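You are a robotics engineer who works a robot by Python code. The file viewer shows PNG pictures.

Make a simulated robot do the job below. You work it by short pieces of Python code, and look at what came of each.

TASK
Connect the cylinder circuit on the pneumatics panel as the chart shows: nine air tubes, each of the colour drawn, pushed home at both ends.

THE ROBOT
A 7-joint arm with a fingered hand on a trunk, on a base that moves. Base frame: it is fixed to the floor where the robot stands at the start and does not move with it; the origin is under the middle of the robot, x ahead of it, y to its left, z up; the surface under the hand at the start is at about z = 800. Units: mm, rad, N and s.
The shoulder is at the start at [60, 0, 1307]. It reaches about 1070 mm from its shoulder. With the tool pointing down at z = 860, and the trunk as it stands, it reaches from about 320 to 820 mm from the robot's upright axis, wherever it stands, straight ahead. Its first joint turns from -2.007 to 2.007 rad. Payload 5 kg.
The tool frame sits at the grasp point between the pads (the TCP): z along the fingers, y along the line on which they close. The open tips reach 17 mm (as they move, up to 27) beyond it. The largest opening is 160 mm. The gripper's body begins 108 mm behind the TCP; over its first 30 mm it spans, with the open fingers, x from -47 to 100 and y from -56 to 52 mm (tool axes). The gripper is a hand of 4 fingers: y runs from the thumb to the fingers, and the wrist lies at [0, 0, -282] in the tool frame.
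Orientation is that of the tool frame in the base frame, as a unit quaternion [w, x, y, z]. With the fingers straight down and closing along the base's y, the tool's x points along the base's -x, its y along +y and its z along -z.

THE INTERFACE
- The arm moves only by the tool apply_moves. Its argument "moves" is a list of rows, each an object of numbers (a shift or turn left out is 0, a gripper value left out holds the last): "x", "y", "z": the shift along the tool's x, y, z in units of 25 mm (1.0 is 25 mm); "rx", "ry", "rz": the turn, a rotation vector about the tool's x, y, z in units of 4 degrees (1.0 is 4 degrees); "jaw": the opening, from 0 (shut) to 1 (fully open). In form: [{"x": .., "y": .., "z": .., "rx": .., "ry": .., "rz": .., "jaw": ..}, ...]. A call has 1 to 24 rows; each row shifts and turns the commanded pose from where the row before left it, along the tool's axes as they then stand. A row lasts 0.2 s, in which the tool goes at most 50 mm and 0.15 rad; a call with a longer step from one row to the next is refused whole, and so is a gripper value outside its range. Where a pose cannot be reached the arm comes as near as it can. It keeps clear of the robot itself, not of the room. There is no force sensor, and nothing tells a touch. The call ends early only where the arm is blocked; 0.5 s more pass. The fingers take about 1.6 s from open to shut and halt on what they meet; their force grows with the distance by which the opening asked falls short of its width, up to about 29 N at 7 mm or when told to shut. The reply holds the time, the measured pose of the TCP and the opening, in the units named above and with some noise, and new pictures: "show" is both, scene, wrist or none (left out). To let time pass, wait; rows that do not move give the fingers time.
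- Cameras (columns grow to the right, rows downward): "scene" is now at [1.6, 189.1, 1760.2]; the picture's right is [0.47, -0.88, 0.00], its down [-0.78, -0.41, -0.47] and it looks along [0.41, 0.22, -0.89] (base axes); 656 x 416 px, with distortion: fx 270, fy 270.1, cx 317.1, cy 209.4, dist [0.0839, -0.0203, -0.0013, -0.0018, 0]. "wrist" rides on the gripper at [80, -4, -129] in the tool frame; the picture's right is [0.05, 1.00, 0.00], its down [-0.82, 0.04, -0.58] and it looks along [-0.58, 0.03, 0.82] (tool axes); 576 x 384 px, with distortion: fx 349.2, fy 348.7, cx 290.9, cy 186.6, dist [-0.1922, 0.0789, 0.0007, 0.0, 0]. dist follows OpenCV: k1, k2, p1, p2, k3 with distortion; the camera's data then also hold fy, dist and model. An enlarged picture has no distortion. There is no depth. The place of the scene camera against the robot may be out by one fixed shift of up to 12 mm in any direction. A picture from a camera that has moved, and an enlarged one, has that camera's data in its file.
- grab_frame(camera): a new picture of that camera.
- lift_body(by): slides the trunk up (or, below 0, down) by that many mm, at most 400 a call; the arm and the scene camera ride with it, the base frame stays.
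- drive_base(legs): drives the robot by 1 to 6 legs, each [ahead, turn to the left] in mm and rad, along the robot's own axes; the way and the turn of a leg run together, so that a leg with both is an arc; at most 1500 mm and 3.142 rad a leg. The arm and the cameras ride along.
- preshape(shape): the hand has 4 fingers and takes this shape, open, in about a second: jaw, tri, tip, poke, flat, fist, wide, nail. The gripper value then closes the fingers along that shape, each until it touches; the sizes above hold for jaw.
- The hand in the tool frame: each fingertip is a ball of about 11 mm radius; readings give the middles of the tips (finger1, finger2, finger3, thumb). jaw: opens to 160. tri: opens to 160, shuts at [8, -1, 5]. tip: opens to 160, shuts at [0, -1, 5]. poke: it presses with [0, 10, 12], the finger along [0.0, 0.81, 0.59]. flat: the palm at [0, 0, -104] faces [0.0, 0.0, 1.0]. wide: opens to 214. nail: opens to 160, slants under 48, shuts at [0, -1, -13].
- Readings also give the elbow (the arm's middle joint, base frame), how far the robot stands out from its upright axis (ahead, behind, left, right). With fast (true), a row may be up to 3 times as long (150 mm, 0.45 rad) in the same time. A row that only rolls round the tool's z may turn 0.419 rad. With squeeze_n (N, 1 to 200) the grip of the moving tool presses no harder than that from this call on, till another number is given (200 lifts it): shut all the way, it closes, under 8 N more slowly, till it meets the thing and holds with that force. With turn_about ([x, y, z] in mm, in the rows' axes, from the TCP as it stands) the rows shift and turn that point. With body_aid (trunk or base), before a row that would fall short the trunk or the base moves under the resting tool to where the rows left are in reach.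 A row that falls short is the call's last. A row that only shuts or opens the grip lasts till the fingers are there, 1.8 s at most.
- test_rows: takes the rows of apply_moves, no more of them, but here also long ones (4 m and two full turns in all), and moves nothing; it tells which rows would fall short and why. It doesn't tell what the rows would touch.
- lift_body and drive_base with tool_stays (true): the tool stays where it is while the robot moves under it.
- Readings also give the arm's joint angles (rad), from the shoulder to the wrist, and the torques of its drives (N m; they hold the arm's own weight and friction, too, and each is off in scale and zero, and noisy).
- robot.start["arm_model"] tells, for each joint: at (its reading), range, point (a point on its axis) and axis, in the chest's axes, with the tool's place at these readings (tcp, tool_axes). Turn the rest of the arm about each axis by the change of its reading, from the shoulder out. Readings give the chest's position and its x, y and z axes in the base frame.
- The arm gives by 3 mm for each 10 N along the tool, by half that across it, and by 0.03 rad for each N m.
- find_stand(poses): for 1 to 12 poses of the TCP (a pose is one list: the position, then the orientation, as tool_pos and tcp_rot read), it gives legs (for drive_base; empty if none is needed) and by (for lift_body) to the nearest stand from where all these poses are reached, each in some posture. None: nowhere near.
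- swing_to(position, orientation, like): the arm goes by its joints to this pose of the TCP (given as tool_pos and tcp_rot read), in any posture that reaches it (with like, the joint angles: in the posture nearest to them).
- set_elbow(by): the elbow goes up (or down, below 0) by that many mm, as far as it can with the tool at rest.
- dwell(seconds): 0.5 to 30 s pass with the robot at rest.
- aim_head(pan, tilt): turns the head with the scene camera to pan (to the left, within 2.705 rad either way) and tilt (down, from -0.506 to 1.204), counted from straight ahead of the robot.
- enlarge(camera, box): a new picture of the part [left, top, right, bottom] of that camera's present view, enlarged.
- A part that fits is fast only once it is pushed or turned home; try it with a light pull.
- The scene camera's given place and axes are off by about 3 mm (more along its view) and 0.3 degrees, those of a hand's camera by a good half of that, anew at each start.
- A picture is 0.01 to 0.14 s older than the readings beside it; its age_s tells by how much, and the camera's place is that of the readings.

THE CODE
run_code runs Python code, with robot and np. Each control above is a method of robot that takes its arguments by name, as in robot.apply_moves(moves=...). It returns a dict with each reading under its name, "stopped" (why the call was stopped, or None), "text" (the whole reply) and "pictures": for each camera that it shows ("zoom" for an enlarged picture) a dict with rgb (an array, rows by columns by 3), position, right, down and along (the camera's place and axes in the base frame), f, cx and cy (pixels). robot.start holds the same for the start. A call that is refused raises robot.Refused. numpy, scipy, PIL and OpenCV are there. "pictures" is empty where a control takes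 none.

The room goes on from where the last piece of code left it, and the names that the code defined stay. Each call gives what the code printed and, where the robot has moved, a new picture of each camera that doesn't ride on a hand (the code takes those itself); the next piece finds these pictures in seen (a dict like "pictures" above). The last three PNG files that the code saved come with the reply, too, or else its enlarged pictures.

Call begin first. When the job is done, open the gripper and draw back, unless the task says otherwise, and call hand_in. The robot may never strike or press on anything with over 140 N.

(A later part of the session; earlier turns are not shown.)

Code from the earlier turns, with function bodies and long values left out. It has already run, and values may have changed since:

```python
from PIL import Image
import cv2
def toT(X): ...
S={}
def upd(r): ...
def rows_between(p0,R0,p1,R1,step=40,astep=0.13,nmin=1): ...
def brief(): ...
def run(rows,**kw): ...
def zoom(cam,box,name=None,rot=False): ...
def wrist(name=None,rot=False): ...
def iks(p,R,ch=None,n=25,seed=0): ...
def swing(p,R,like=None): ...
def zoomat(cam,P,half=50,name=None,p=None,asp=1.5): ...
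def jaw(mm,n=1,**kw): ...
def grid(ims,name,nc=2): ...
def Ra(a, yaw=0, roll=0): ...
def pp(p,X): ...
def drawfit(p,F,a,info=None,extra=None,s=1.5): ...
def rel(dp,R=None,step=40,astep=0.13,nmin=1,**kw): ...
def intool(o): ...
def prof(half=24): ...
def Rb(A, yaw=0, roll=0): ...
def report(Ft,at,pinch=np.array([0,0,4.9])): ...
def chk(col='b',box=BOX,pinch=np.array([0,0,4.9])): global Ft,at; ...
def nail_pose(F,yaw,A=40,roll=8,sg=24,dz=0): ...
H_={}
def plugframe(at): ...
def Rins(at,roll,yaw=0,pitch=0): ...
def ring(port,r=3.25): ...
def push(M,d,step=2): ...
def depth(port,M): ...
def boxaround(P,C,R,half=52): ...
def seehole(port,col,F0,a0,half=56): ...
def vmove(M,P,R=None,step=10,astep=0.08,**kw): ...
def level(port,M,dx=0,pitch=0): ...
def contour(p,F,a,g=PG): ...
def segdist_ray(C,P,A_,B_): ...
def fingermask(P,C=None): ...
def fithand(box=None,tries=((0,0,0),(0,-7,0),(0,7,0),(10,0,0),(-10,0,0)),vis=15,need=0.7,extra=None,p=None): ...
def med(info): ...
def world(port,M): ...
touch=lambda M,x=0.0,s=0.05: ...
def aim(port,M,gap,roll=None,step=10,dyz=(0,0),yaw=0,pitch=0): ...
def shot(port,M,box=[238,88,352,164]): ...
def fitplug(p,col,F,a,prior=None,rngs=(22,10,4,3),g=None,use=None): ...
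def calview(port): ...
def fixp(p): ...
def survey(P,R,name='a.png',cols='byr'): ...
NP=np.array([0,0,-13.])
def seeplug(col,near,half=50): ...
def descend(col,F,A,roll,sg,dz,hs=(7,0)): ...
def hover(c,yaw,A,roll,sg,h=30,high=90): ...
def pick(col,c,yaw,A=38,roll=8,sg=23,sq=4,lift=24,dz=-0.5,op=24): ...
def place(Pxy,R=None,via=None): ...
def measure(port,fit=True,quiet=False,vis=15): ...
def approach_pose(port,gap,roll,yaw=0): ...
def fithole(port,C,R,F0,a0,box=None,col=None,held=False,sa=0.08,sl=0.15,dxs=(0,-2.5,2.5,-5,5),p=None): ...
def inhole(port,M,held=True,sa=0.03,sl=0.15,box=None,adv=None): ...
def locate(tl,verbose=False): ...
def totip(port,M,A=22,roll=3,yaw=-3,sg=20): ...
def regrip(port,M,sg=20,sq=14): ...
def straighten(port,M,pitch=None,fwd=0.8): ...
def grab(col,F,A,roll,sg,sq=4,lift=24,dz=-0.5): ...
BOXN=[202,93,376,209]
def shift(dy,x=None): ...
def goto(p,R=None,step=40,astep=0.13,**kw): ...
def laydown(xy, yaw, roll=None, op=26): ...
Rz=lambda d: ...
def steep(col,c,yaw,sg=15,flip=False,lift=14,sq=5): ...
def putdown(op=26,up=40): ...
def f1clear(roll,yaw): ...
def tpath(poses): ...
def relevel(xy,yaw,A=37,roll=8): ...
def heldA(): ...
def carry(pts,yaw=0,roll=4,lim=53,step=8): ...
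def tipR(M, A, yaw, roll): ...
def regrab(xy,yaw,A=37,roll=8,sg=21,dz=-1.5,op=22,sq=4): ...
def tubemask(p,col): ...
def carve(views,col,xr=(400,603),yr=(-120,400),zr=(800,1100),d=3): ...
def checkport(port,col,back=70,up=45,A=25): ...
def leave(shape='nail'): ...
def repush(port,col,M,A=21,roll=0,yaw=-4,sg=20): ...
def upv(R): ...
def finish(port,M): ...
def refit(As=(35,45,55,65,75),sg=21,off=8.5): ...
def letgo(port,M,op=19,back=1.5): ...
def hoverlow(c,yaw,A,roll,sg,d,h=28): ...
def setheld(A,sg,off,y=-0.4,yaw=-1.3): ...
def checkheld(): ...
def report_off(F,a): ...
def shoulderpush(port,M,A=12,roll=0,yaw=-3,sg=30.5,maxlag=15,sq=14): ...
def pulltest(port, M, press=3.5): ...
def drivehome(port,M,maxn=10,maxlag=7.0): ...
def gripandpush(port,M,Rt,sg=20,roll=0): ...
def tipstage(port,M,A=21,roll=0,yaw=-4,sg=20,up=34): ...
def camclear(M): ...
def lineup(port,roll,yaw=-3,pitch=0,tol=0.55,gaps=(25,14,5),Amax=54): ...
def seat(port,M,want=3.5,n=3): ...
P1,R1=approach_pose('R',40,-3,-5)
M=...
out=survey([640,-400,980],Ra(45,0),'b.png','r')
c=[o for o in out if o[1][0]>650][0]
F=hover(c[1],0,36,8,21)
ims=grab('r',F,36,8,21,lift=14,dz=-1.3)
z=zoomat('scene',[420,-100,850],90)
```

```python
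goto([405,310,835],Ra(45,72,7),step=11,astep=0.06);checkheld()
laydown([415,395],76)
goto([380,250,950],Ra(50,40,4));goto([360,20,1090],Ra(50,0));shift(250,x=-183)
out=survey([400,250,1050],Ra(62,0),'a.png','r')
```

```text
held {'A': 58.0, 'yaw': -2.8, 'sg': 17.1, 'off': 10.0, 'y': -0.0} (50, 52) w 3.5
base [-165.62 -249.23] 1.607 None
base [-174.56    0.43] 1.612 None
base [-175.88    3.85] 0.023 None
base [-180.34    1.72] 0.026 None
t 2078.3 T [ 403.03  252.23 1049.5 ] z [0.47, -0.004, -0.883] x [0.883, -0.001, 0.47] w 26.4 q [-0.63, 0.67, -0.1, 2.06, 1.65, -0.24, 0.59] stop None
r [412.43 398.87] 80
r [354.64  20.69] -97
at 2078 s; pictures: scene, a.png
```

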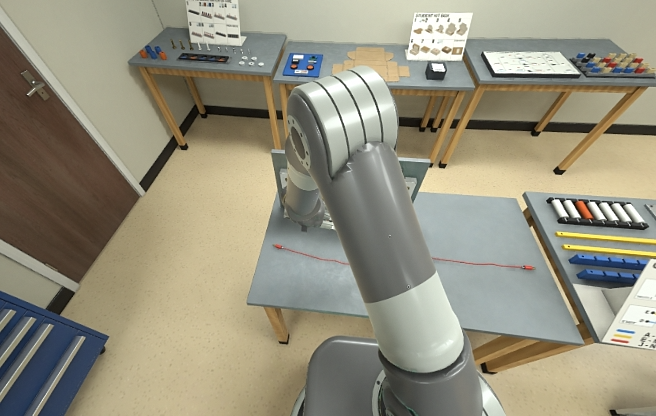

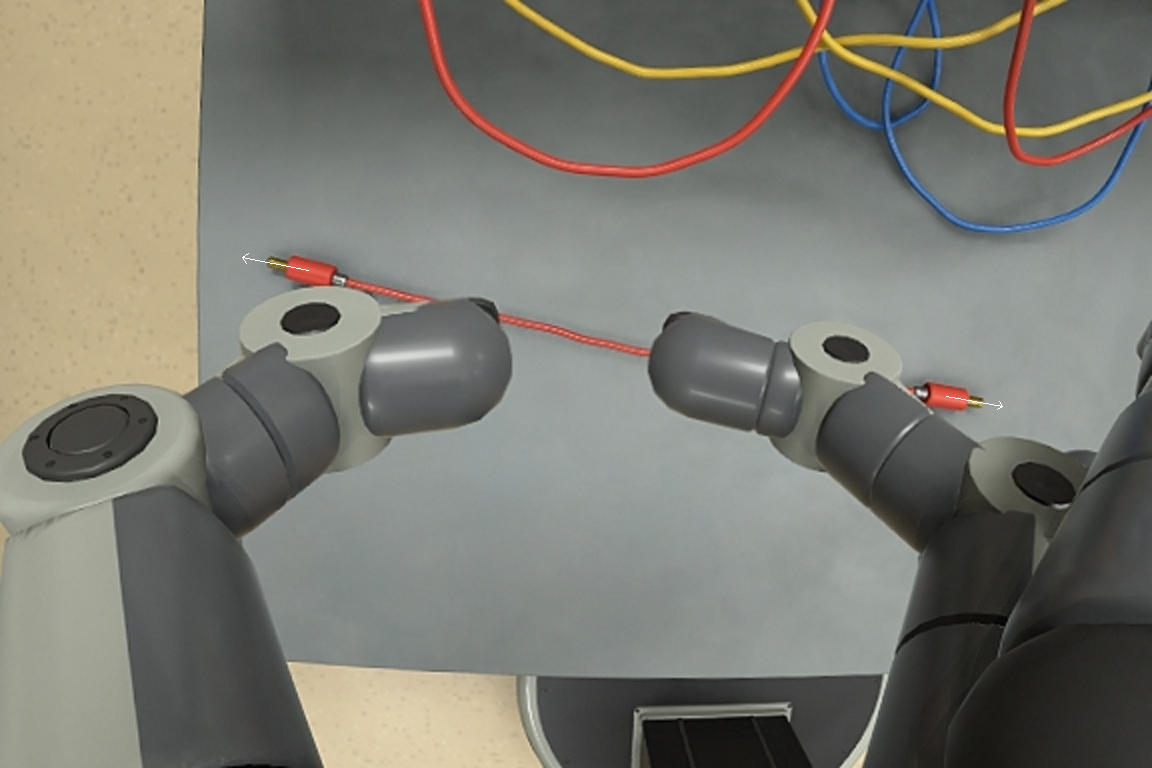

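```python
goto([390,200,1050],Ra(58,0));print(toT(S['r']['elbow']));brief()
upd(robot.set_elbow(by=-150.0));print(toT(S['r']['elbow']));brief()
```

```text
[ 114.08  112.39 1653.  ]
t 2079.2 T [ 389.65  199.06 1049.7 ] z [0.527, 0.003, -0.85] x [0.85, -0.002, 0.527] w 26.4 q [-0.4, 0.62, 0.07, 2.22, 1.06, -0.4, 1.15] stop None
[ 216.37 -135.9  1500.1 ]
t 2082.2 T [ 389.68  200.27 1049.4 ] z [0.525, -0.001, -0.851] x [0.851, -0.004, 0.525] w 26.4 q [0.51, 1.16, 1.14, 2.22, 1.41, -1.3, 0.72] stop None
at 2082 s; pictures: scene
```

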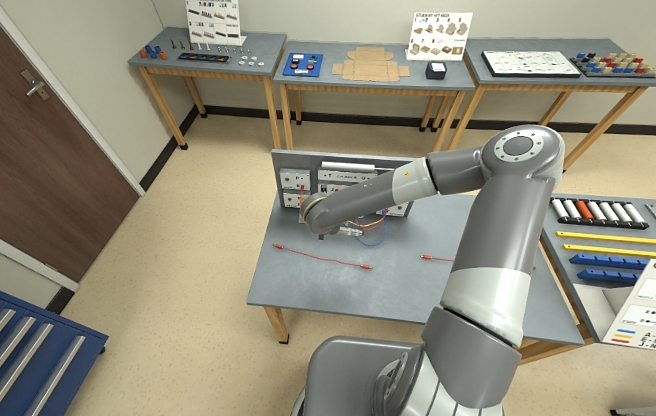

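```python
jaw(22,1,squeeze_n=200);goto([350,340,980],Ra(42,50,6))
F=hoverlow([412.4,399],80,34,8,21.5,(-70,15));brief()
ims=grab('r',F,34,8,21.5,lift=12,dz=-1.5)
run([dict(jaw=0),dict(x=0)],squeeze_n=8);run([dict(jaw=0),dict(x=0),dict(x=0)],squeeze_n=13);checkheld()
grid(ims+[cv2.resize(H_['img'],(576,384)),wrist()['rgb']],'b.png')
```

```text
t 2089.3 T [413.31 401.59 831.8 ] z [0.223, 0.797, -0.561] x [-0.017, 0.579, 0.815] w 21.6 q [0.45, 1.88, 0.97, 1.5, -0.45, 0.03, -0.08] stop None
  plug [416.17 407.89 807.43] 77.2 84 move [  2.71  -3.45 -20.45]
  plug [416.79 408.58 807.46] 77.2 80 move [ 0.45 -0.45 -7.09]
  left over [ 0.02 -1.02 -3.31] 80
  held {'A': 37.8, 'yaw': -1.6, 'sg': 19.3, 'off': 7.1, 'y': -0.5} (54, 54) w 5.9
  held {'A': 41.3, 'yaw': -0.6, 'sg': 19.3, 'off': 8.2, 'y': -0.7} (47, 47) w 3.4
at 2099 s; pictures: scene, b.png
```

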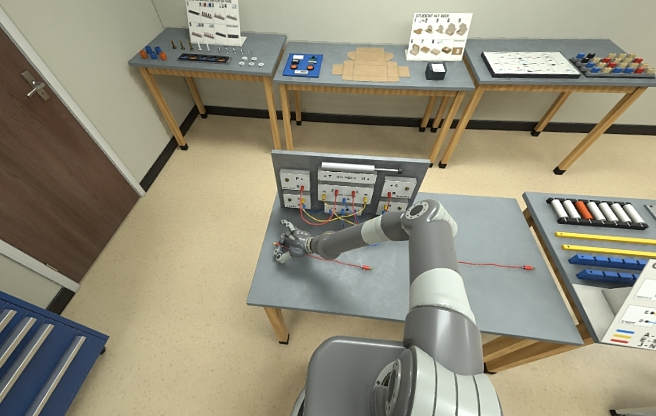

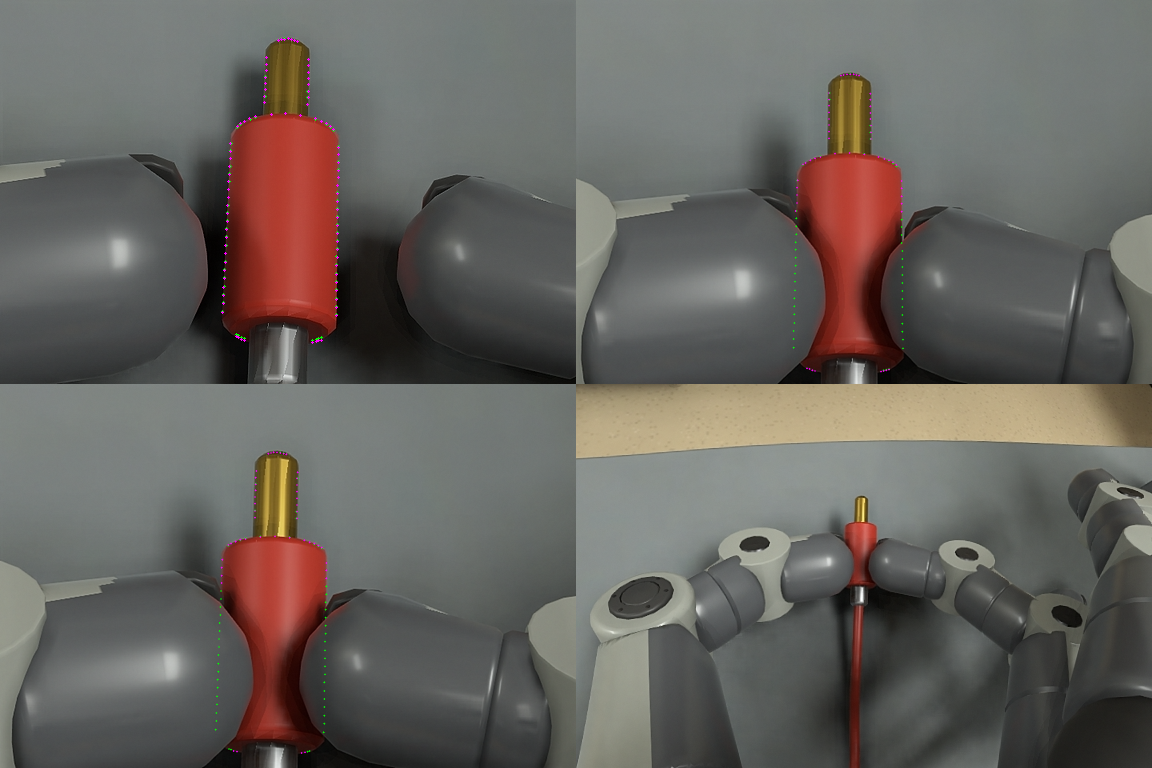

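```python
goto([450,465,830],Ra(38,62,9),step=10,astep=0.06);goto([490,530,838],Ra(36,48,9),step=10,astep=0.06)
goto([488,492,900],Ra(24,36,9),step=9,astep=0.06);goto([485,440,960],Ra(16,24,8),step=9,astep=0.06);checkheld()
for P,A,y in (([485,385,1015],14,12),([495,335,1050],16,0),([515,312,1050],20,-5)):
    goto(P,Ra(A,y,6),step=8,astep=0.06);checkheld()
z=zoomat('scene',[420,200,900],90);grid([cv2.resize(H_['img'],(576,384)),wrist()['rgb'],z['rgb']],'a.png');brief()
for ro in (-20,-14,0,10): print(ro,f1clear(ro,-7))
```

```text
t 2105.9 T [484.54 523.62 842.7 ] z [0.606, 0.552, -0.573] x [0.283, 0.523, 0.804] w 3.9 q [-1.03, 1.57, -0.5, 1.3, 2.86, 0.72, -1.3] stop None
Traceback (most recent call last):
  File "code199", line 2, in <module>
    goto([488,492,900],Ra(24,36,9),step=9,astep=0.06);goto([485,440,960],Ra(16,24,8),step=9,astep=0.06);checkheld()
    ~~~~^^^^^^^^^^^^^^^^^^^^^^^^^^^^^^^^^^^^^^^^^^^^^
  File "code98", line 7, in goto
    if e>9 or ea>0.06: brief();raise RuntimeError('fell short by %.1f mm %.2f rad'%(e,ea))
                               ^^^^^^^^^^^^^^^^^^^^^^^^^^^^^^^^^^^^^^^^^^^^^^^^^^^^^^^^^^^
RuntimeError: fell short by 65.5 mm 0.28 rad
at 2106 s; pictures: scene
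```

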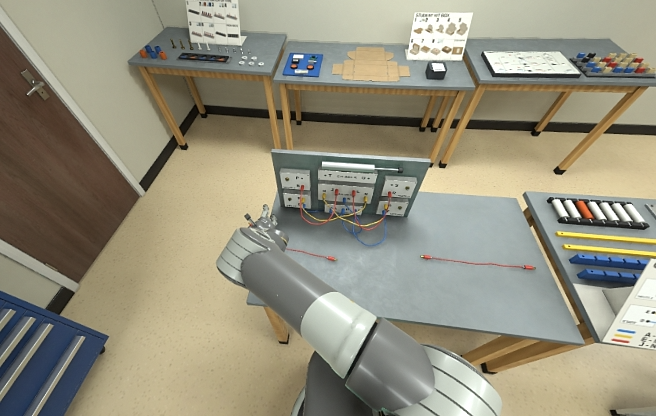

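```python
print(toT(S['r']['elbow']))
upd(robot.set_elbow(by=-110.0));print(toT(S['r']['elbow']));brief()
P1,R1=approach_pose('P',3,-5,-6)
tpath([([488,492,900],Ra(24,36,9)),([485,440,960],Ra(16,24,8)),([485,385,1015],Ra(14,12,6)),([515,312,1050],Ra(20,-5,6)),(P1,R1)])
for q,el,m in iks(P1,R1,n=16): print(np.round(q,2),np.round(el),round(m,2))
w=wrist('a.png')
```

```text
[  86.4   328.79 1329.1 ]
[  20.9   354.77 1268.3 ]
t 2107.2 T [484.96 523.77 842.8 ] z [0.607, 0.551, -0.573] x [0.284, 0.523, 0.804] w 3.6 q [-1.24, 1.74, -0.84, 1.3, 2.85, 0.75, -0.85] stop None
7 would fall short: row 1, 2, 3, 4, 5, 6, 7 (row 1: joint 5 at its end (1 is at the shoulder); short by 60.0 mm and 0.262 rad; another posture of the arm reaches the last pose; with body_aid the robot looks for a place from which the rows are in reach)
fingertips at the last pose, as now bent (base frame): [[286.0, 556.0, 1049.0], [211.0, 606.0, 1044.0], [252.0, 536.0, 1003.0], [192.0, 628.0, 1047.0]]
[-1.11  1.2  -0.79  1.62  2.83  0.09 -0.16] [  60.  328. 1474.] 0.03
[-1.4   1.89 -1.55  1.62  1.85  0.85  1.22] [ -28.  361. 1238.] 0.56
[ 0.04  1.23  0.84  1.62 -2.55  1.17 -2.88] [ 252.   27. 1464.] 0.12
[-0.12  1.1   0.59  1.62 -2.38  0.97 -2.68] [ 231.   78. 1506.] 0.33
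[-1.11  1.19 -0.79  1.62 -0.21 -0.09  2.97] [  60.  327. 1475.] 0.03
[-0.03  1.16  0.73  1.62 -2.47  1.08 -2.78] [ 244.   50. 1485.] 0.22
[-0.95  1.08 -0.55  1.62 -2.15  0.2  -1.7 ] [  96.  288. 1511.] 0.71
[-1.13  1.22 -0.82  1.62 -0.51 -0.1  -2.97] [  55.  332. 1468.] 0.03
[-1.32  1.51 -1.19  1.62 -1.07 -0.44 -1.9 ] [   1.  372. 1370.] 0.64
[-0.19  1.06  0.49  1.62  1.29 -0.9   1.01] [ 221.   97. 1517.] 0.95
[-0.21  1.05  0.46  1.62  1.29 -0.88  1.02] [ 218.  103. 1520.] 0.95
[ 0.12  1.33  0.99  1.62  1.19 -1.29  0.85] [ 261.   -1. 1430.] 0.95
[ 0.13  1.34  1.    1.62  1.19 -1.3   0.84] [ 261.   -3. 1427.] 0.95
[-1.11  1.2  -0.79  1.62  2.83  0.09 -0.16] [  60.  328. 1474.] 0.03
at 2107 s; pictures: scene, a.png
```

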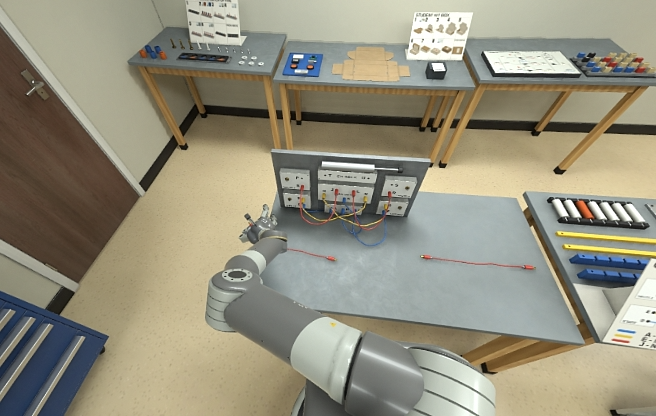

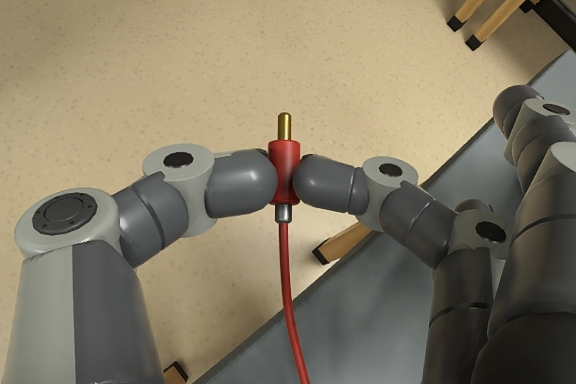

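```python
def tpath2(poses,step=45,astep=0.16):
    rows=[];p0,R0=S['p'],S['R']
    for p,R in poses: rows+=rows_between(p0,R0,np.array(p,float),R,step=step,astep=astep);p0,R0=np.array(p,float),R
    r=robot.test_rows(moves=rows[:24]);print(len(rows),r['text'].split('fingertips')[0][:170].strip());return r
tail=[([485,385,1015],Ra(20,0,6)),([515,312,1050],Ra(20,-5,6)),(P1,R1)]
for A,y in ((50,20),(55,10),(45,-10),(42,2),(60,-10),(50,-25)):
    print(A,y,end=': ');r=tpath2([([485,515,850],Ra(A,y,9)),([485,440,960],Ra(max(A-15,25),min(y,0),8))]+tail)
print(r.keys())
```

```text
50 20: 14 would fall short: row 9 (row 9: the arm would meet the robot's body; short by 5.0 mm and 0.017 rad; another posture of the arm reaches the last pose; with body_aid the ro
55 10: 17 would fall short: row 12 (row 12: the arm would meet the robot's body; short by 3.0 mm and 0.017 rad; another posture of the arm reaches the last pose; with body_aid the
45 -10: 17 would fall short: row 1, 2, 3, 4, 5, 6, 7, 8, 9, 10, 11, 12, 13, 14, 15, 16 (row 1: the arm would meet the robot's body; short by 1.0 mm and 0.122 rad; another posture of
42 2: 16 would fall short: row 1, 2, 3, 4, 5, 6 (row 1: the arm would meet the robot's body; short by 1.0 mm and 0.122 rad; another posture of the arm reaches the last pose; with
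60 -10: 20 every row is in reach
50 -25: 21 would fall short: row 1, 2, 3, 4, 5, 6, 7, 8, 9, 10, 11, 12, 13, 14, 15, 16, 20 (row 1: the arm would meet the robot's body; short by 1.0 mm and 0.122 rad; another postur
dict_keys(['stopped', 'text', 'would fall short', 'fingertips at the last pose, as now bent (base frame)', 'pictures'])
at 2107 s; pictures: scene
```

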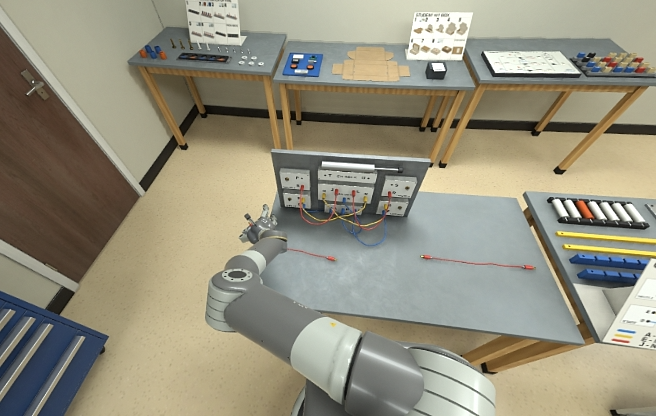

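```python
upd(robot.set_elbow(by=70.0));brief()
r=tpath2([([470,490,840],Ra(46,50,8)),([440,425,835],Ra(46,58,8)),([440,425,808],Ra(44,58,8)),([400,380,960],Ra(55,58,8))])
assert not r['would fall short']
goto([470,490,840],Ra(46,50,8),step=9,astep=0.06);goto([440,425,835],Ra(46,58,8),step=9,astep=0.06);checkheld();brief()
laydown([442,425],58);goto([400,380,960],Ra(58,58,8));goto([330,280,1080],Ra(65,40,4));brief()
```

```text
t 2108.5 T [484.6  523.83 842.7 ] z [0.61, 0.549, -0.571] x [0.283, 0.522, 0.804] w 3.8 q [-1.04, 1.58, -0.52, 1.29, 2.87, 0.72, -1.28] stop None
9 every row is in reach
Traceback (most recent call last):
  File "code202", line 3, in <module>
    assert not r['would fall short']
               ~^^^^^^^^^^^^^^^^^^^^
KeyError: 'would fall short'
at 2109 s; pictures: scene
```

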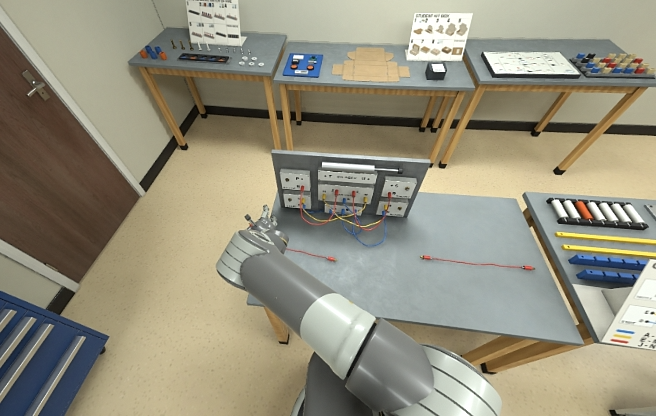

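```python
goto([470,490,840],Ra(46,50,8),step=9,astep=0.06);goto([440,425,835],Ra(46,58,8),step=9,astep=0.06);checkheld();brief()
laydown([442,425],58);goto([400,380,960],Ra(58,58,8));goto([330,280,1080],Ra(65,40,4));brief()
for q,el,m in iks(np.array([330,220,1100.]),Ra(58,0),n=14): print(np.round(q,2),np.round(el),round(m,2))
```

```text
held {'A': 46.0, 'yaw': -0.8, 'sg': 18.2, 'off': 9.5, 'y': -0.8} (52, 52) w 3.8
t 2112.7 T [438.41 424.96 837.4 ] z [0.453, 0.537, -0.711] x [0.303, 0.657, 0.69] w 3.8 q [-1.0, 1.47, -0.56, 1.59, 2.43, 0.91, -1.19] stop None
t 2123.2 T [ 330.22  281.21 1080.9 ] z [0.362, 0.226, -0.904] x [0.68, 0.599, 0.422] w 26.1 q [-0.98, 0.56, -0.51, 2.24, 1.74, 0.28, -0.34] stop None
[-1.35  0.61 -0.82  2.35  2.51  0.13 -0.25] [ -45.  235. 1663.] 0.21
[-1.79  1.9  -1.64  2.35  1.54  1.61  0.6 ] [-172.  369. 1240.] 0.16
[ 0.44  0.92  1.18  2.35 -2.28  1.24 -2.97] [ 185.  -90. 1583.] 0.03
[-1.21  0.54 -0.66  2.35 -2.81  0.11 -1.24] [ -23.  207. 1677.] 0.05
[-1.35  0.61 -0.82  2.35 -0.58 -0.13  2.97] [ -45.  236. 1663.] 0.03
[ 0.56  1.3   1.39  2.35 -2.57  1.7   2.97] [ 222. -154. 1458.] 0.03
[ 0.42  0.88  1.15  2.35 -2.25  1.2  -2.94] [ 179.  -82. 1594.] 0.06
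[-1.14  0.51 -0.59  2.35 -2.51  0.14 -1.58] [ -15.  196. 1681.] 0.21
[-1.42  0.65 -0.9   2.35 -0.86 -0.18 -2.97] [ -57.  252. 1653.] 0.03
[-1.78  1.4  -1.44  2.35 -0.96 -1.05 -1.99] [-169.  384. 1422.] 0.18
[-0.09  0.5   0.55  2.35  1.44 -0.65  0.91] [  92.   48. 1683.] 0.21
[-0.05  0.52  0.6   2.35  1.45 -0.68  0.91] [  97.   41. 1681.] 0.21
[ 0.42  0.9   1.16  2.35  1.55 -1.22  0.86] [ 181.  -85. 1590.] 0.21
[ 0.56  1.3   1.39  2.35 -2.57  1.7   2.97] [ 222. -154. 1458.] 0.03
at 2123 s; pictures: scene, 4578_zoom.png, 4579_zoom.png, 4581_zoom.png
```

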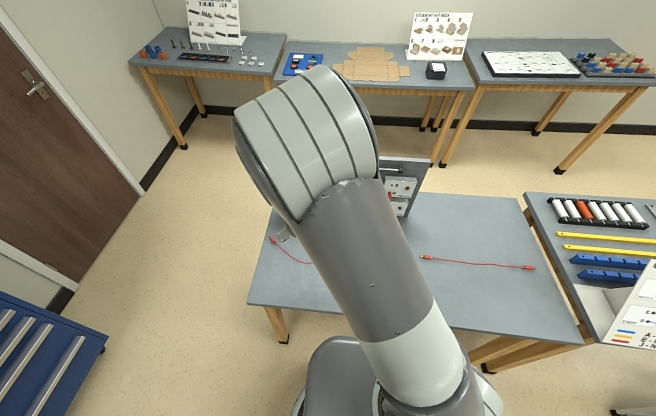

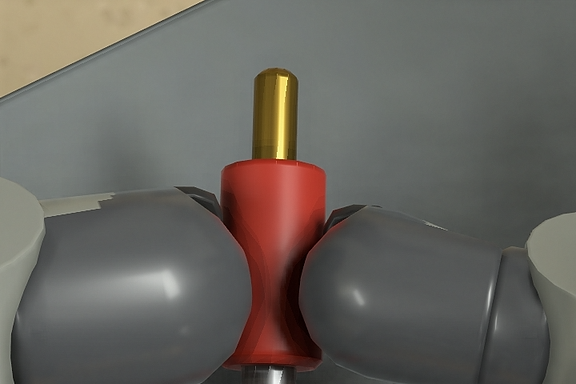

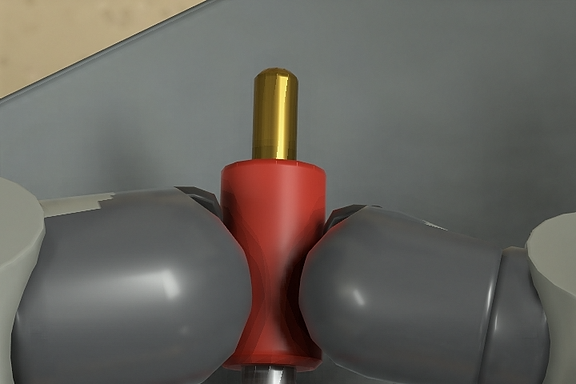

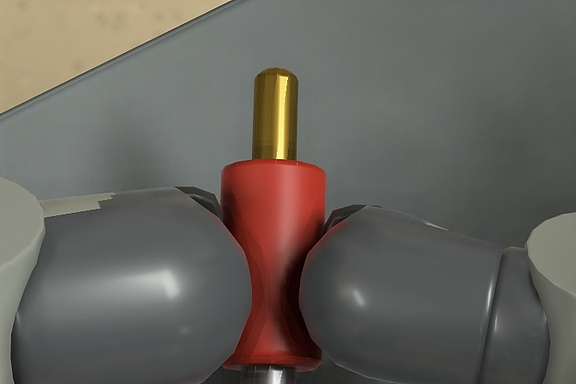

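```python
swing(np.array([330,220,1100.]),Ra(58,0),like=[0.5,1.15,1.3,2.35,1.55,-1.5,0.8]);brief();print(toT(S['r']['elbow']))
jaw(100,1,squeeze_n=200)
out=survey([400,280,1040],Ra(62,0),'a.png','r')
```

```text
t 2128.7 T [ 329.46  219.   1099.9 ] z [0.528, 0.002, -0.85] x [0.85, 0.003, 0.528] w 26.1 q [0.49, 1.05, 1.25, 2.35, 1.57, -1.39, 0.85] stop None
[ 201.11 -115.91 1546.9 ]
t 2131.5 T [ 401.37  281.82 1040.6 ] z [0.471, 0.0, -0.882] x [0.882, 0.001, 0.471] w 96.6 q [0.3, 1.23, 1.15, 2.01, 1.57, -1.35, 0.68] stop None
r [440.83 428.57] 53
r [444.98 120.63] -112
at 2132 s; pictures: scene, a.png
```

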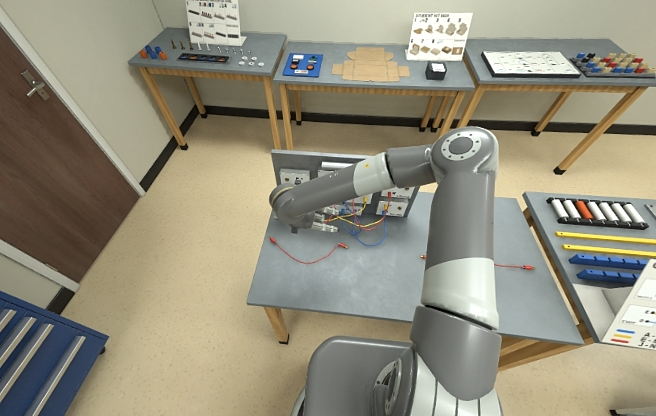

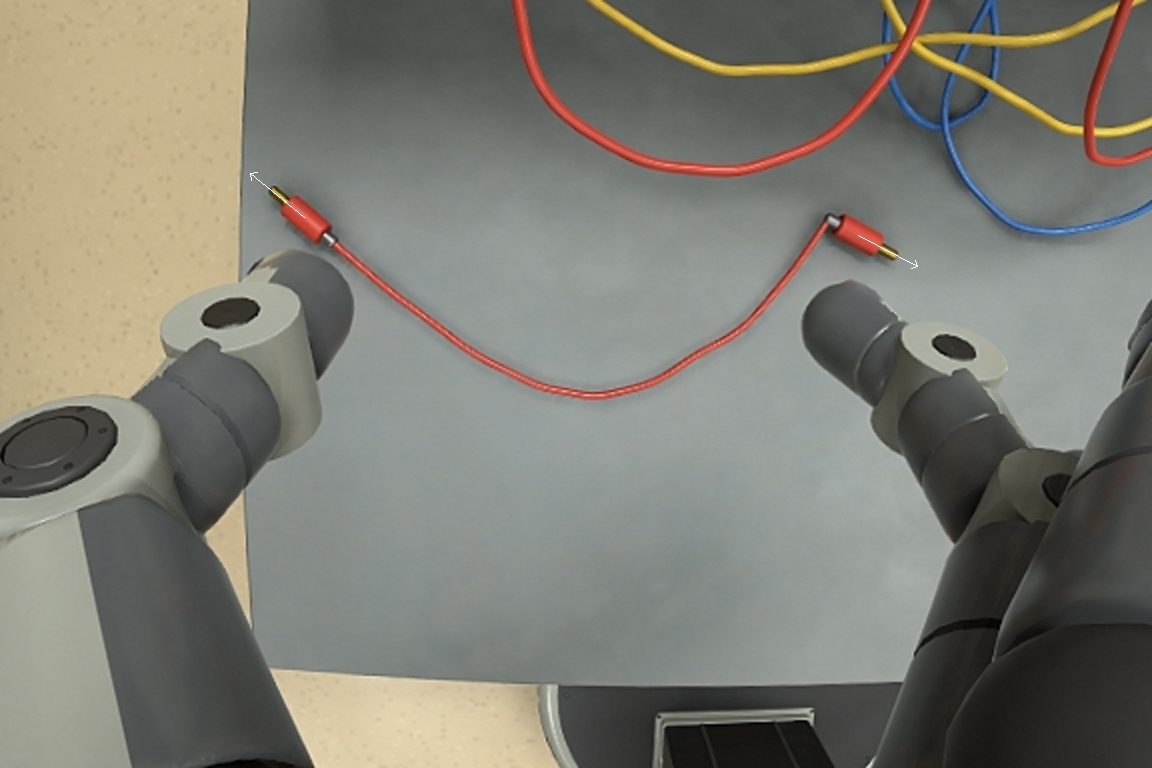

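```python
jaw(22,1,squeeze_n=200);goto([350,150,960],Ra(80,-70,1))
F=hoverlow([445,120.6],-112,88,1,15,(-90,10),h=26);brief();i0=wrist()['rgb']
o=descend('r',F,88,1,15,-0.5);Ft,at=intool(o);H_.update(F=Ft,a=at,col='r',box=[202,112,376,228],P=NP,k=1.0)
jaw(0,1,squeeze_n=5);rel([0,0,12],step=8);H_['F']=Ft-at;checkheld()
goto([400,130,820],Ra(88,-105,1),step=9,astep=0.06);goto([365,135,820],Ra(88,-85,1),step=9,astep=0.06);checkheld()
putdown();goto([340,170,960],Ra(75,-40,1));jaw(110,1)
out=survey([400,280,1040],Ra(62,0),'a.png','r');Image.fromarray(i0).save('b.png')
```

```text
t 2141.1 T [445.85 124.44 823.6 ] z [-0.033, -0.028, -0.999] x [-0.37, -0.928, 0.038] w 21.6 q [0.4, 1.55, 0.9, 1.43, 2.03, -1.12, 1.68] stop None
  plug [440.8  109.21 807.07] -113.2 84 move [ -0.2   -0.06 -15.85]
  plug [441.13 110.2  807.68] -113.3 78 move [ 0.34  1.19 -9.11]
  left over [-0.41 -0.61  0.26] 76
  held {'A': 86.6, 'yaw': -0.1, 'sg': 16.2, 'off': 4.7, 'y': -0.1} (40, 54) w 7.1
  held {'A': 86.7, 'yaw': -0.1, 'sg': 16.2, 'off': 4.5, 'y': -0.1} (40, 54) w 7.0
t 2160.4 T [ 398.65  278.62 1042.2 ] z [0.472, 0.001, -0.882] x [0.882, -0.004, 0.472] w 107.3 q [0.28, 1.15, 1.09, 2.03, 1.58, -1.26, 0.68] stop None
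r [367.52 134.41] 87
at 2160 s; pictures: scene, a.png, b.png
```

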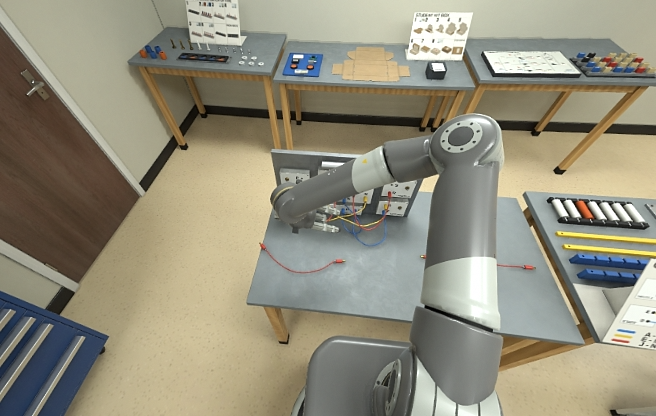

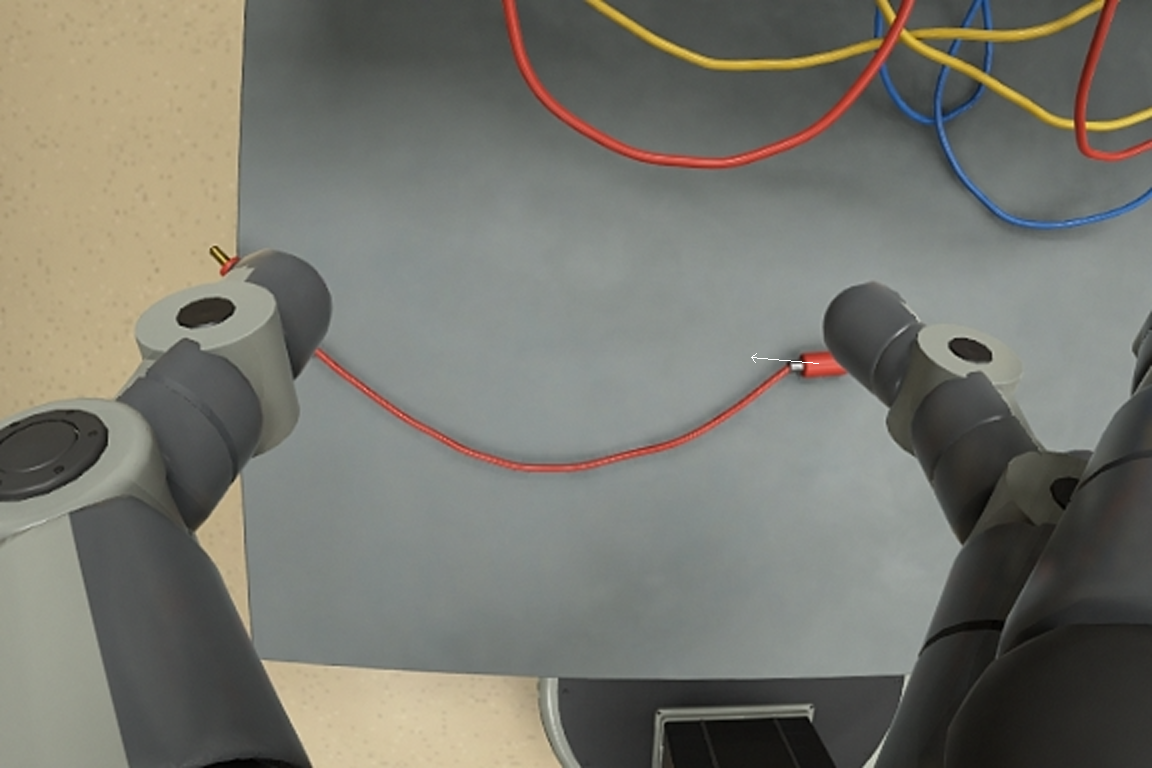

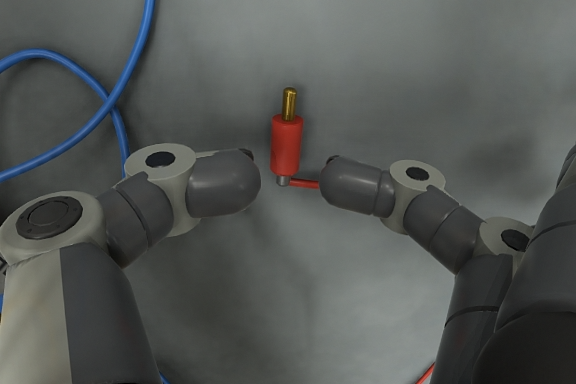

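```python
out=survey([380,430,950],Ra(55,20),'a.png','r');brief()
```

```text
t 2162.4 T [378.57 430.47 946.8 ] z [0.536, 0.195, -0.821] x [0.771, 0.283, 0.57] w 107.3 q [-0.01, 1.41, 0.99, 1.82, 1.2, -1.2, 0.61] stop None
r [404.38 461.8 ] 48
t 2162.4 T [378.57 430.47 946.8 ] z [0.536, 0.195, -0.821] x [0.771, 0.283, 0.57] w 107.3 q [-0.01, 1.41, 0.99, 1.82, 1.2, -1.2, 0.61] stop None
at 2162 s; pictures: scene, a.png
```

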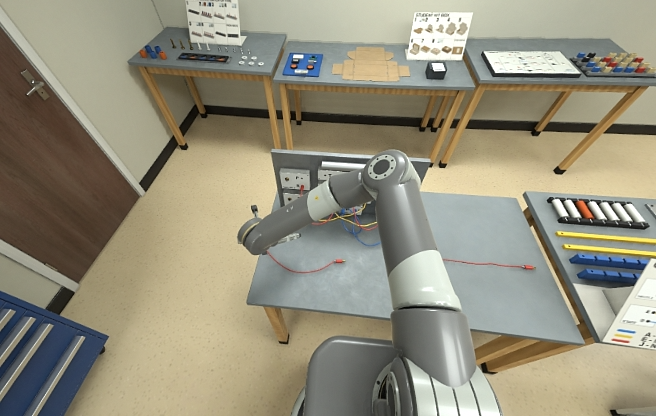

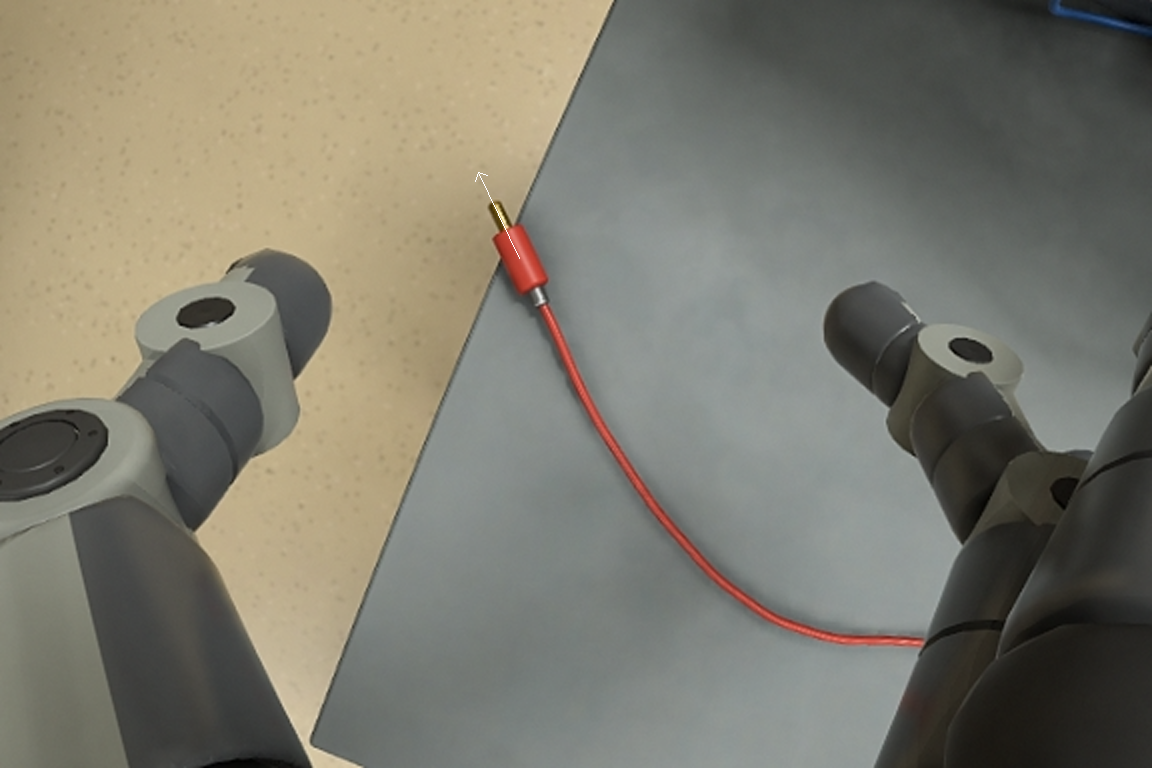

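```python
upd(robot.set_elbow(by=-80.0));jaw(22,1,squeeze_n=200);brief()
F=hoverlow([404.4,461.8],48,36,8,22,(-20,-20));brief()
ims=grab('r',F,36,8,22,lift=12,dz=-0.5) if False else None
o=descend('r',F,36,8,22,-0.8);Ft,at=intool(o);H_.update(F=Ft,a=at,col='r',box=BOXN,P=NP,k=1.0);ims=[drawfit(o['p'],o['F'],o['a'],o['info'],s=1)];print(report(Ft,at,NP))
jaw(0,1,squeeze_n=4);print(S['r']['width']);rel([0,0,10],step=8);rel([0,-45,4],step=8);H_['F']=Ft-1.0*at+np.array([-1,0,1.]);checkheld()
run([dict(jaw=0),dict(x=0)],squeeze_n=8);run([dict(jaw=0),dict(x=0),dict(x=0)],squeeze_n=12);checkheld()
grid(ims+[cv2.resize(H_['img'],(576,384)),wrist()['rgb']],'b.png');brief()
```

```text
t 2165.8 T [378.9  431.12 947.7 ] z [0.536, 0.195, -0.821] x [0.771, 0.282, 0.571] w 23.3 q [0.1, 1.61, 1.17, 1.82, 1.17, -1.41, 0.51] stop None
t 2169.6 T [406.57 461.92 833.2 ] z [0.6, 0.544, -0.587] x [0.317, 0.512, 0.798] w 20.0 q [0.14, 1.83, 0.91, 1.63, 0.2, -0.92, 0.36] stop None
  plug [413.39 470.62 807.41] 48.0 63 move [  0.37  -0.71 -21.16]
  plug [412.15 469.98 807.17] 48.1 65 move [-0.19 -0.54 -7.15]
  left over [-0.18 -0.36 -1.72] 65
{'A': 35.4, 'yaw': -0.3, 'sg': 21.7, 'off': 6.6, 'y': -0.8}
6.6
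  held {'A': 38.0, 'yaw': -1.0, 'sg': 21.6, 'off': 6.7, 'y': -0.3} (53, 55) w 6.0
  held {'A': 38.2, 'yaw': 0.0, 'sg': 21.7, 'off': 6.9, 'y': -0.5} (52, 56) w 5.2
t 2177.8 T [407.3  414.05 820.9 ] z [0.609, 0.549, -0.573] x [0.301, 0.509, 0.807] w 5.2 q [0.25, 1.85, 0.86, 1.68, 0.07, -0.91, 0.39] stop None
at 2178 s; pictures: scene, b.png
```

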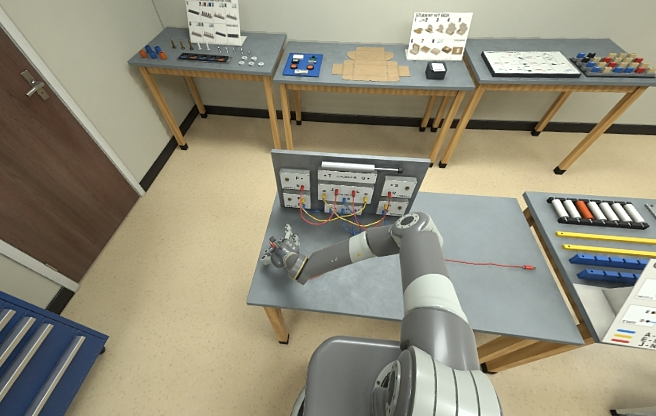

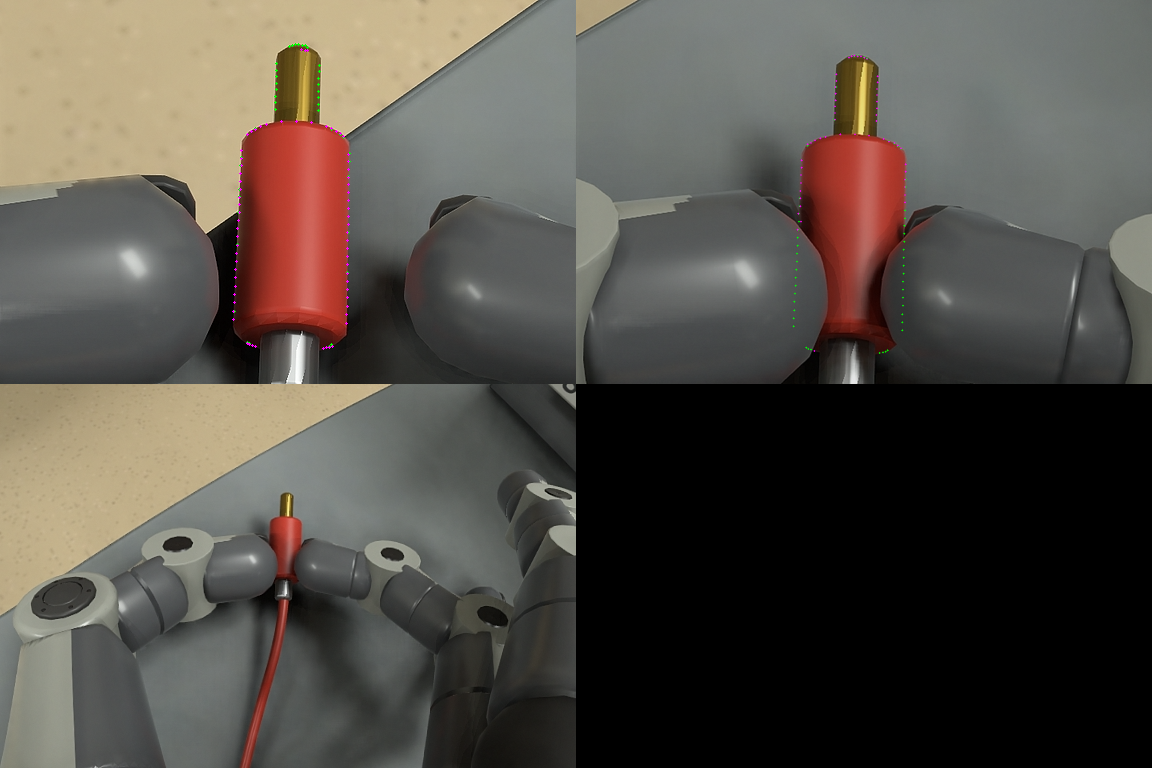

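```python
r=tpath2([([420,410,870],Ra(30,35,8)),([435,400,930],Ra(22,22,8)),([450,375,990],Ra(16,10,8)),([475,335,1045],Ra(16,0,6)),([515,312,1052],Ra(20,-5,4))])
assert 'would fall short' not in r
for P,A,y in (([420,410,870],30,35),([435,400,930],22,22),([450,375,990],16,10),([475,335,1045],16,0),([515,312,1052],20,-5)):
    goto(P,Ra(A,y,7),step=8,astep=0.06);checkheld()
z=zoomat('scene',[420,200,900],90);grid([cv2.resize(H_['img'],(576,384)),wrist()['rgb'],z['rgb']],'a.png');brief()
for ro in (-20,-14,0,10): print(ro,f1clear(ro,-7))
```

```text
10 every row is in reach
  held {'A': 38.8, 'yaw': -0.3, 'sg': 21.9, 'off': 7.2, 'y': -0.3} (50, 50) w 4.6
  held {'A': 39.2, 'yaw': -0.3, 'sg': 21.7, 'off': 6.8, 'y': -0.3} (50, 50) w 4.6
  held {'A': 40.4, 'yaw': -0.5, 'sg': 21.7, 'off': 7.2, 'y': -0.3} (50, 50) w 4.6
  held {'A': 41.5, 'yaw': -0.6, 'sg': 21.6, 'off': 7.4, 'y': -0.3} (50, 50) w 4.6
  held {'A': 41.9, 'yaw': -0.8, 'sg': 21.7, 'off': 7.9, 'y': -0.2} (42, 50) w 4.6
t 2190.6 T [ 515.56  312.85 1051.  ] z [0.931, -0.123, -0.343] x [0.355, 0.084, 0.931] w 4.6 q [0.26, 1.94, 1.35, 1.79, 0.68, -2.09, 0.77] stop None
-20 {'f1': array([ -5.6, -97.1, -14.7]), 'f3': array([-53.6, -77.1, -56.5]), 'cam': np.float64(-41.4)}
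-14 {'f1': array([ -5.8, -98.1,  -4.3]), 'f3': array([-54.3, -82.5, -47.5]), 'cam': np.float64(-39.5)}
0 {'f1': array([ -5.5, -96.2,  19.9]), 'f3': array([-55.3, -91.3, -24.7]), 'cam': np.float64(-35.1)}
10 {'f1': array([ -4.9, -91.3,  36.5]), 'f3': array([-55.7, -94.1,  -7.4]), 'cam': np.float64(-32.1)}
at 2192 s; pictures: scene, a.png
```

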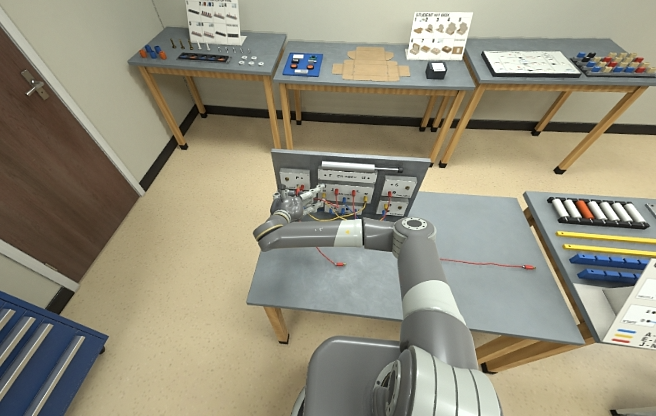

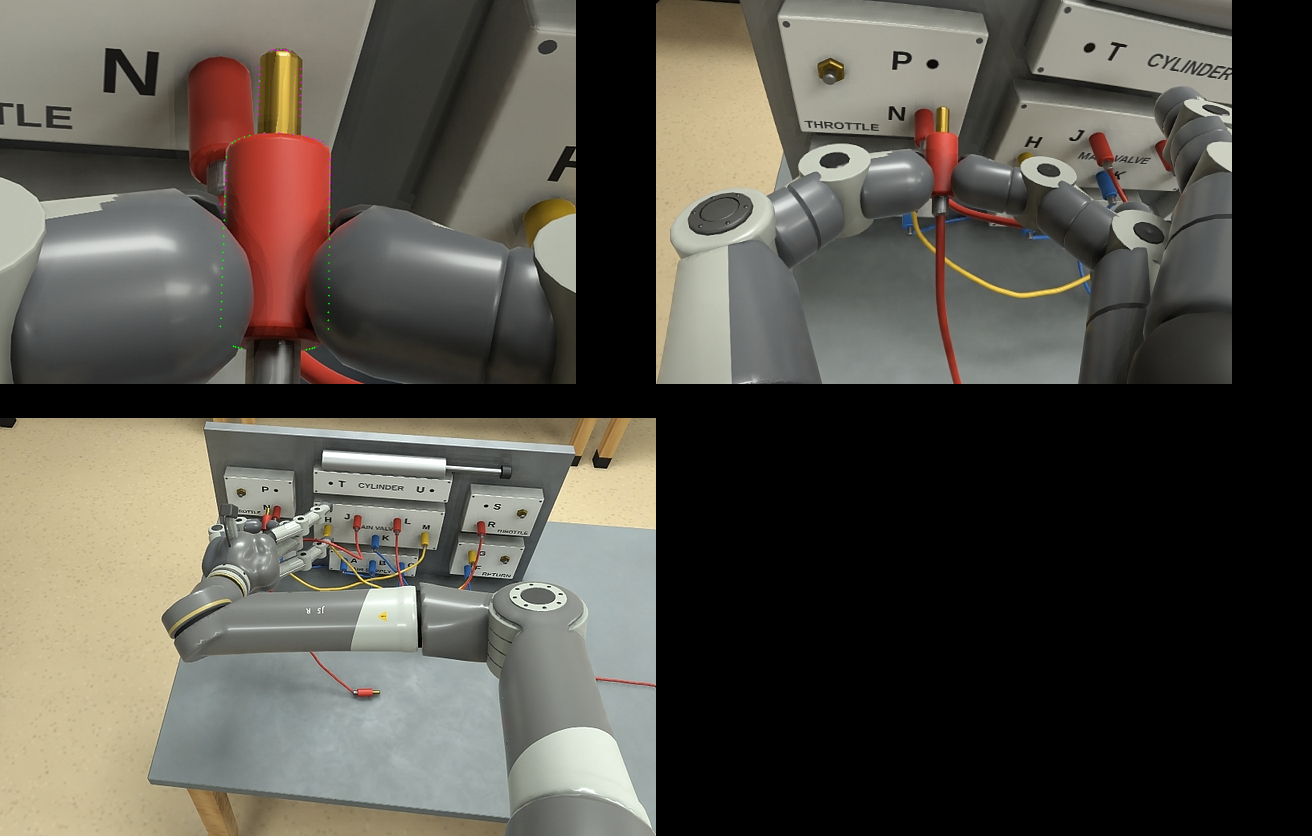

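```python
z=zoomat('scene',[540,240,990],28,'a.png');w=wrist();z2=zoom('wrist',[276,100,576,300],'b.png');print(S['r']['joint torques'],[np.round(S['p']+S['R']@np.array(f)) for f in S['r']['fingertips']])
```

```text
[-0.44, -22.7, 13.6, 4.53, -1.84, -1.36, -0.03] [array([ 521.,  219., 1090.]), array([ 504.,  303., 1056.]), array([ 500.,  214., 1035.]), array([ 504.,  331., 1054.])]
at 2193 s; pictures: a.png, b.png
```

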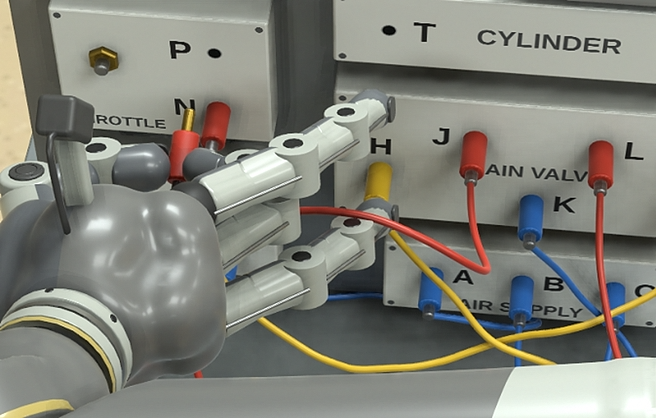

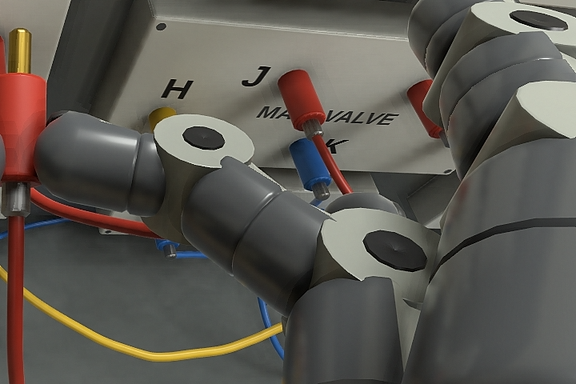

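```python
ims=[]
goto([505,312,1045],Ra(42,-5,5),step=6,astep=0.06);print(S['r']['joint torques']);ims.append(zoomat('scene',[520,240,990],30)['rgb'])
t0=S['r']['joint torques'][3]
for k in range(4):
    x0=S['p'][0];rel([-15,0,-2],step=6);print(round(S['p'][0]-x0,1),S['r']['joint torques'])
    if S['p'][0]-x0>-11 or S['r']['joint torques'][3]-t0>3: print('load');break
    if k in(1,3): ims.append(zoomat('scene',[500,240,980],34)['rgb'])
checkheld();ims.append(wrist()['rgb']);grid(ims,'a.png');brief()
```

```text
[0.17, -23.95, 13.88, 4.82, -1.41, -0.89, -0.03]
-13.5 [-0.31, -23.01, 13.77, 4.15, -1.36, -1.1, 0.02]
-15.9 [-0.6, -21.9, 13.52, 4.33, -1.37, -0.99, 0.01]
-13.4 [-0.32, -21.66, 14.06, 4.71, -1.3, -1.18, 0.0]
-15.0 [-0.14, -21.32, 13.97, 4.2, -1.29, -1.19, -0.02]
  held {'A': 47.3, 'yaw': -0.5, 'sg': 21.3, 'off': 9.5, 'y': -0.2} (35, 50) w 4.6
t 2199.9 T [ 445.44  311.   1038.3 ] z [0.737, -0.127, -0.664] x [0.67, 0.009, 0.742] w 4.6 q [0.28, 1.95, 1.5, 1.92, 1.18, -2.27, 0.83] stop None
at 2204 s; pictures: scene, a.png
```

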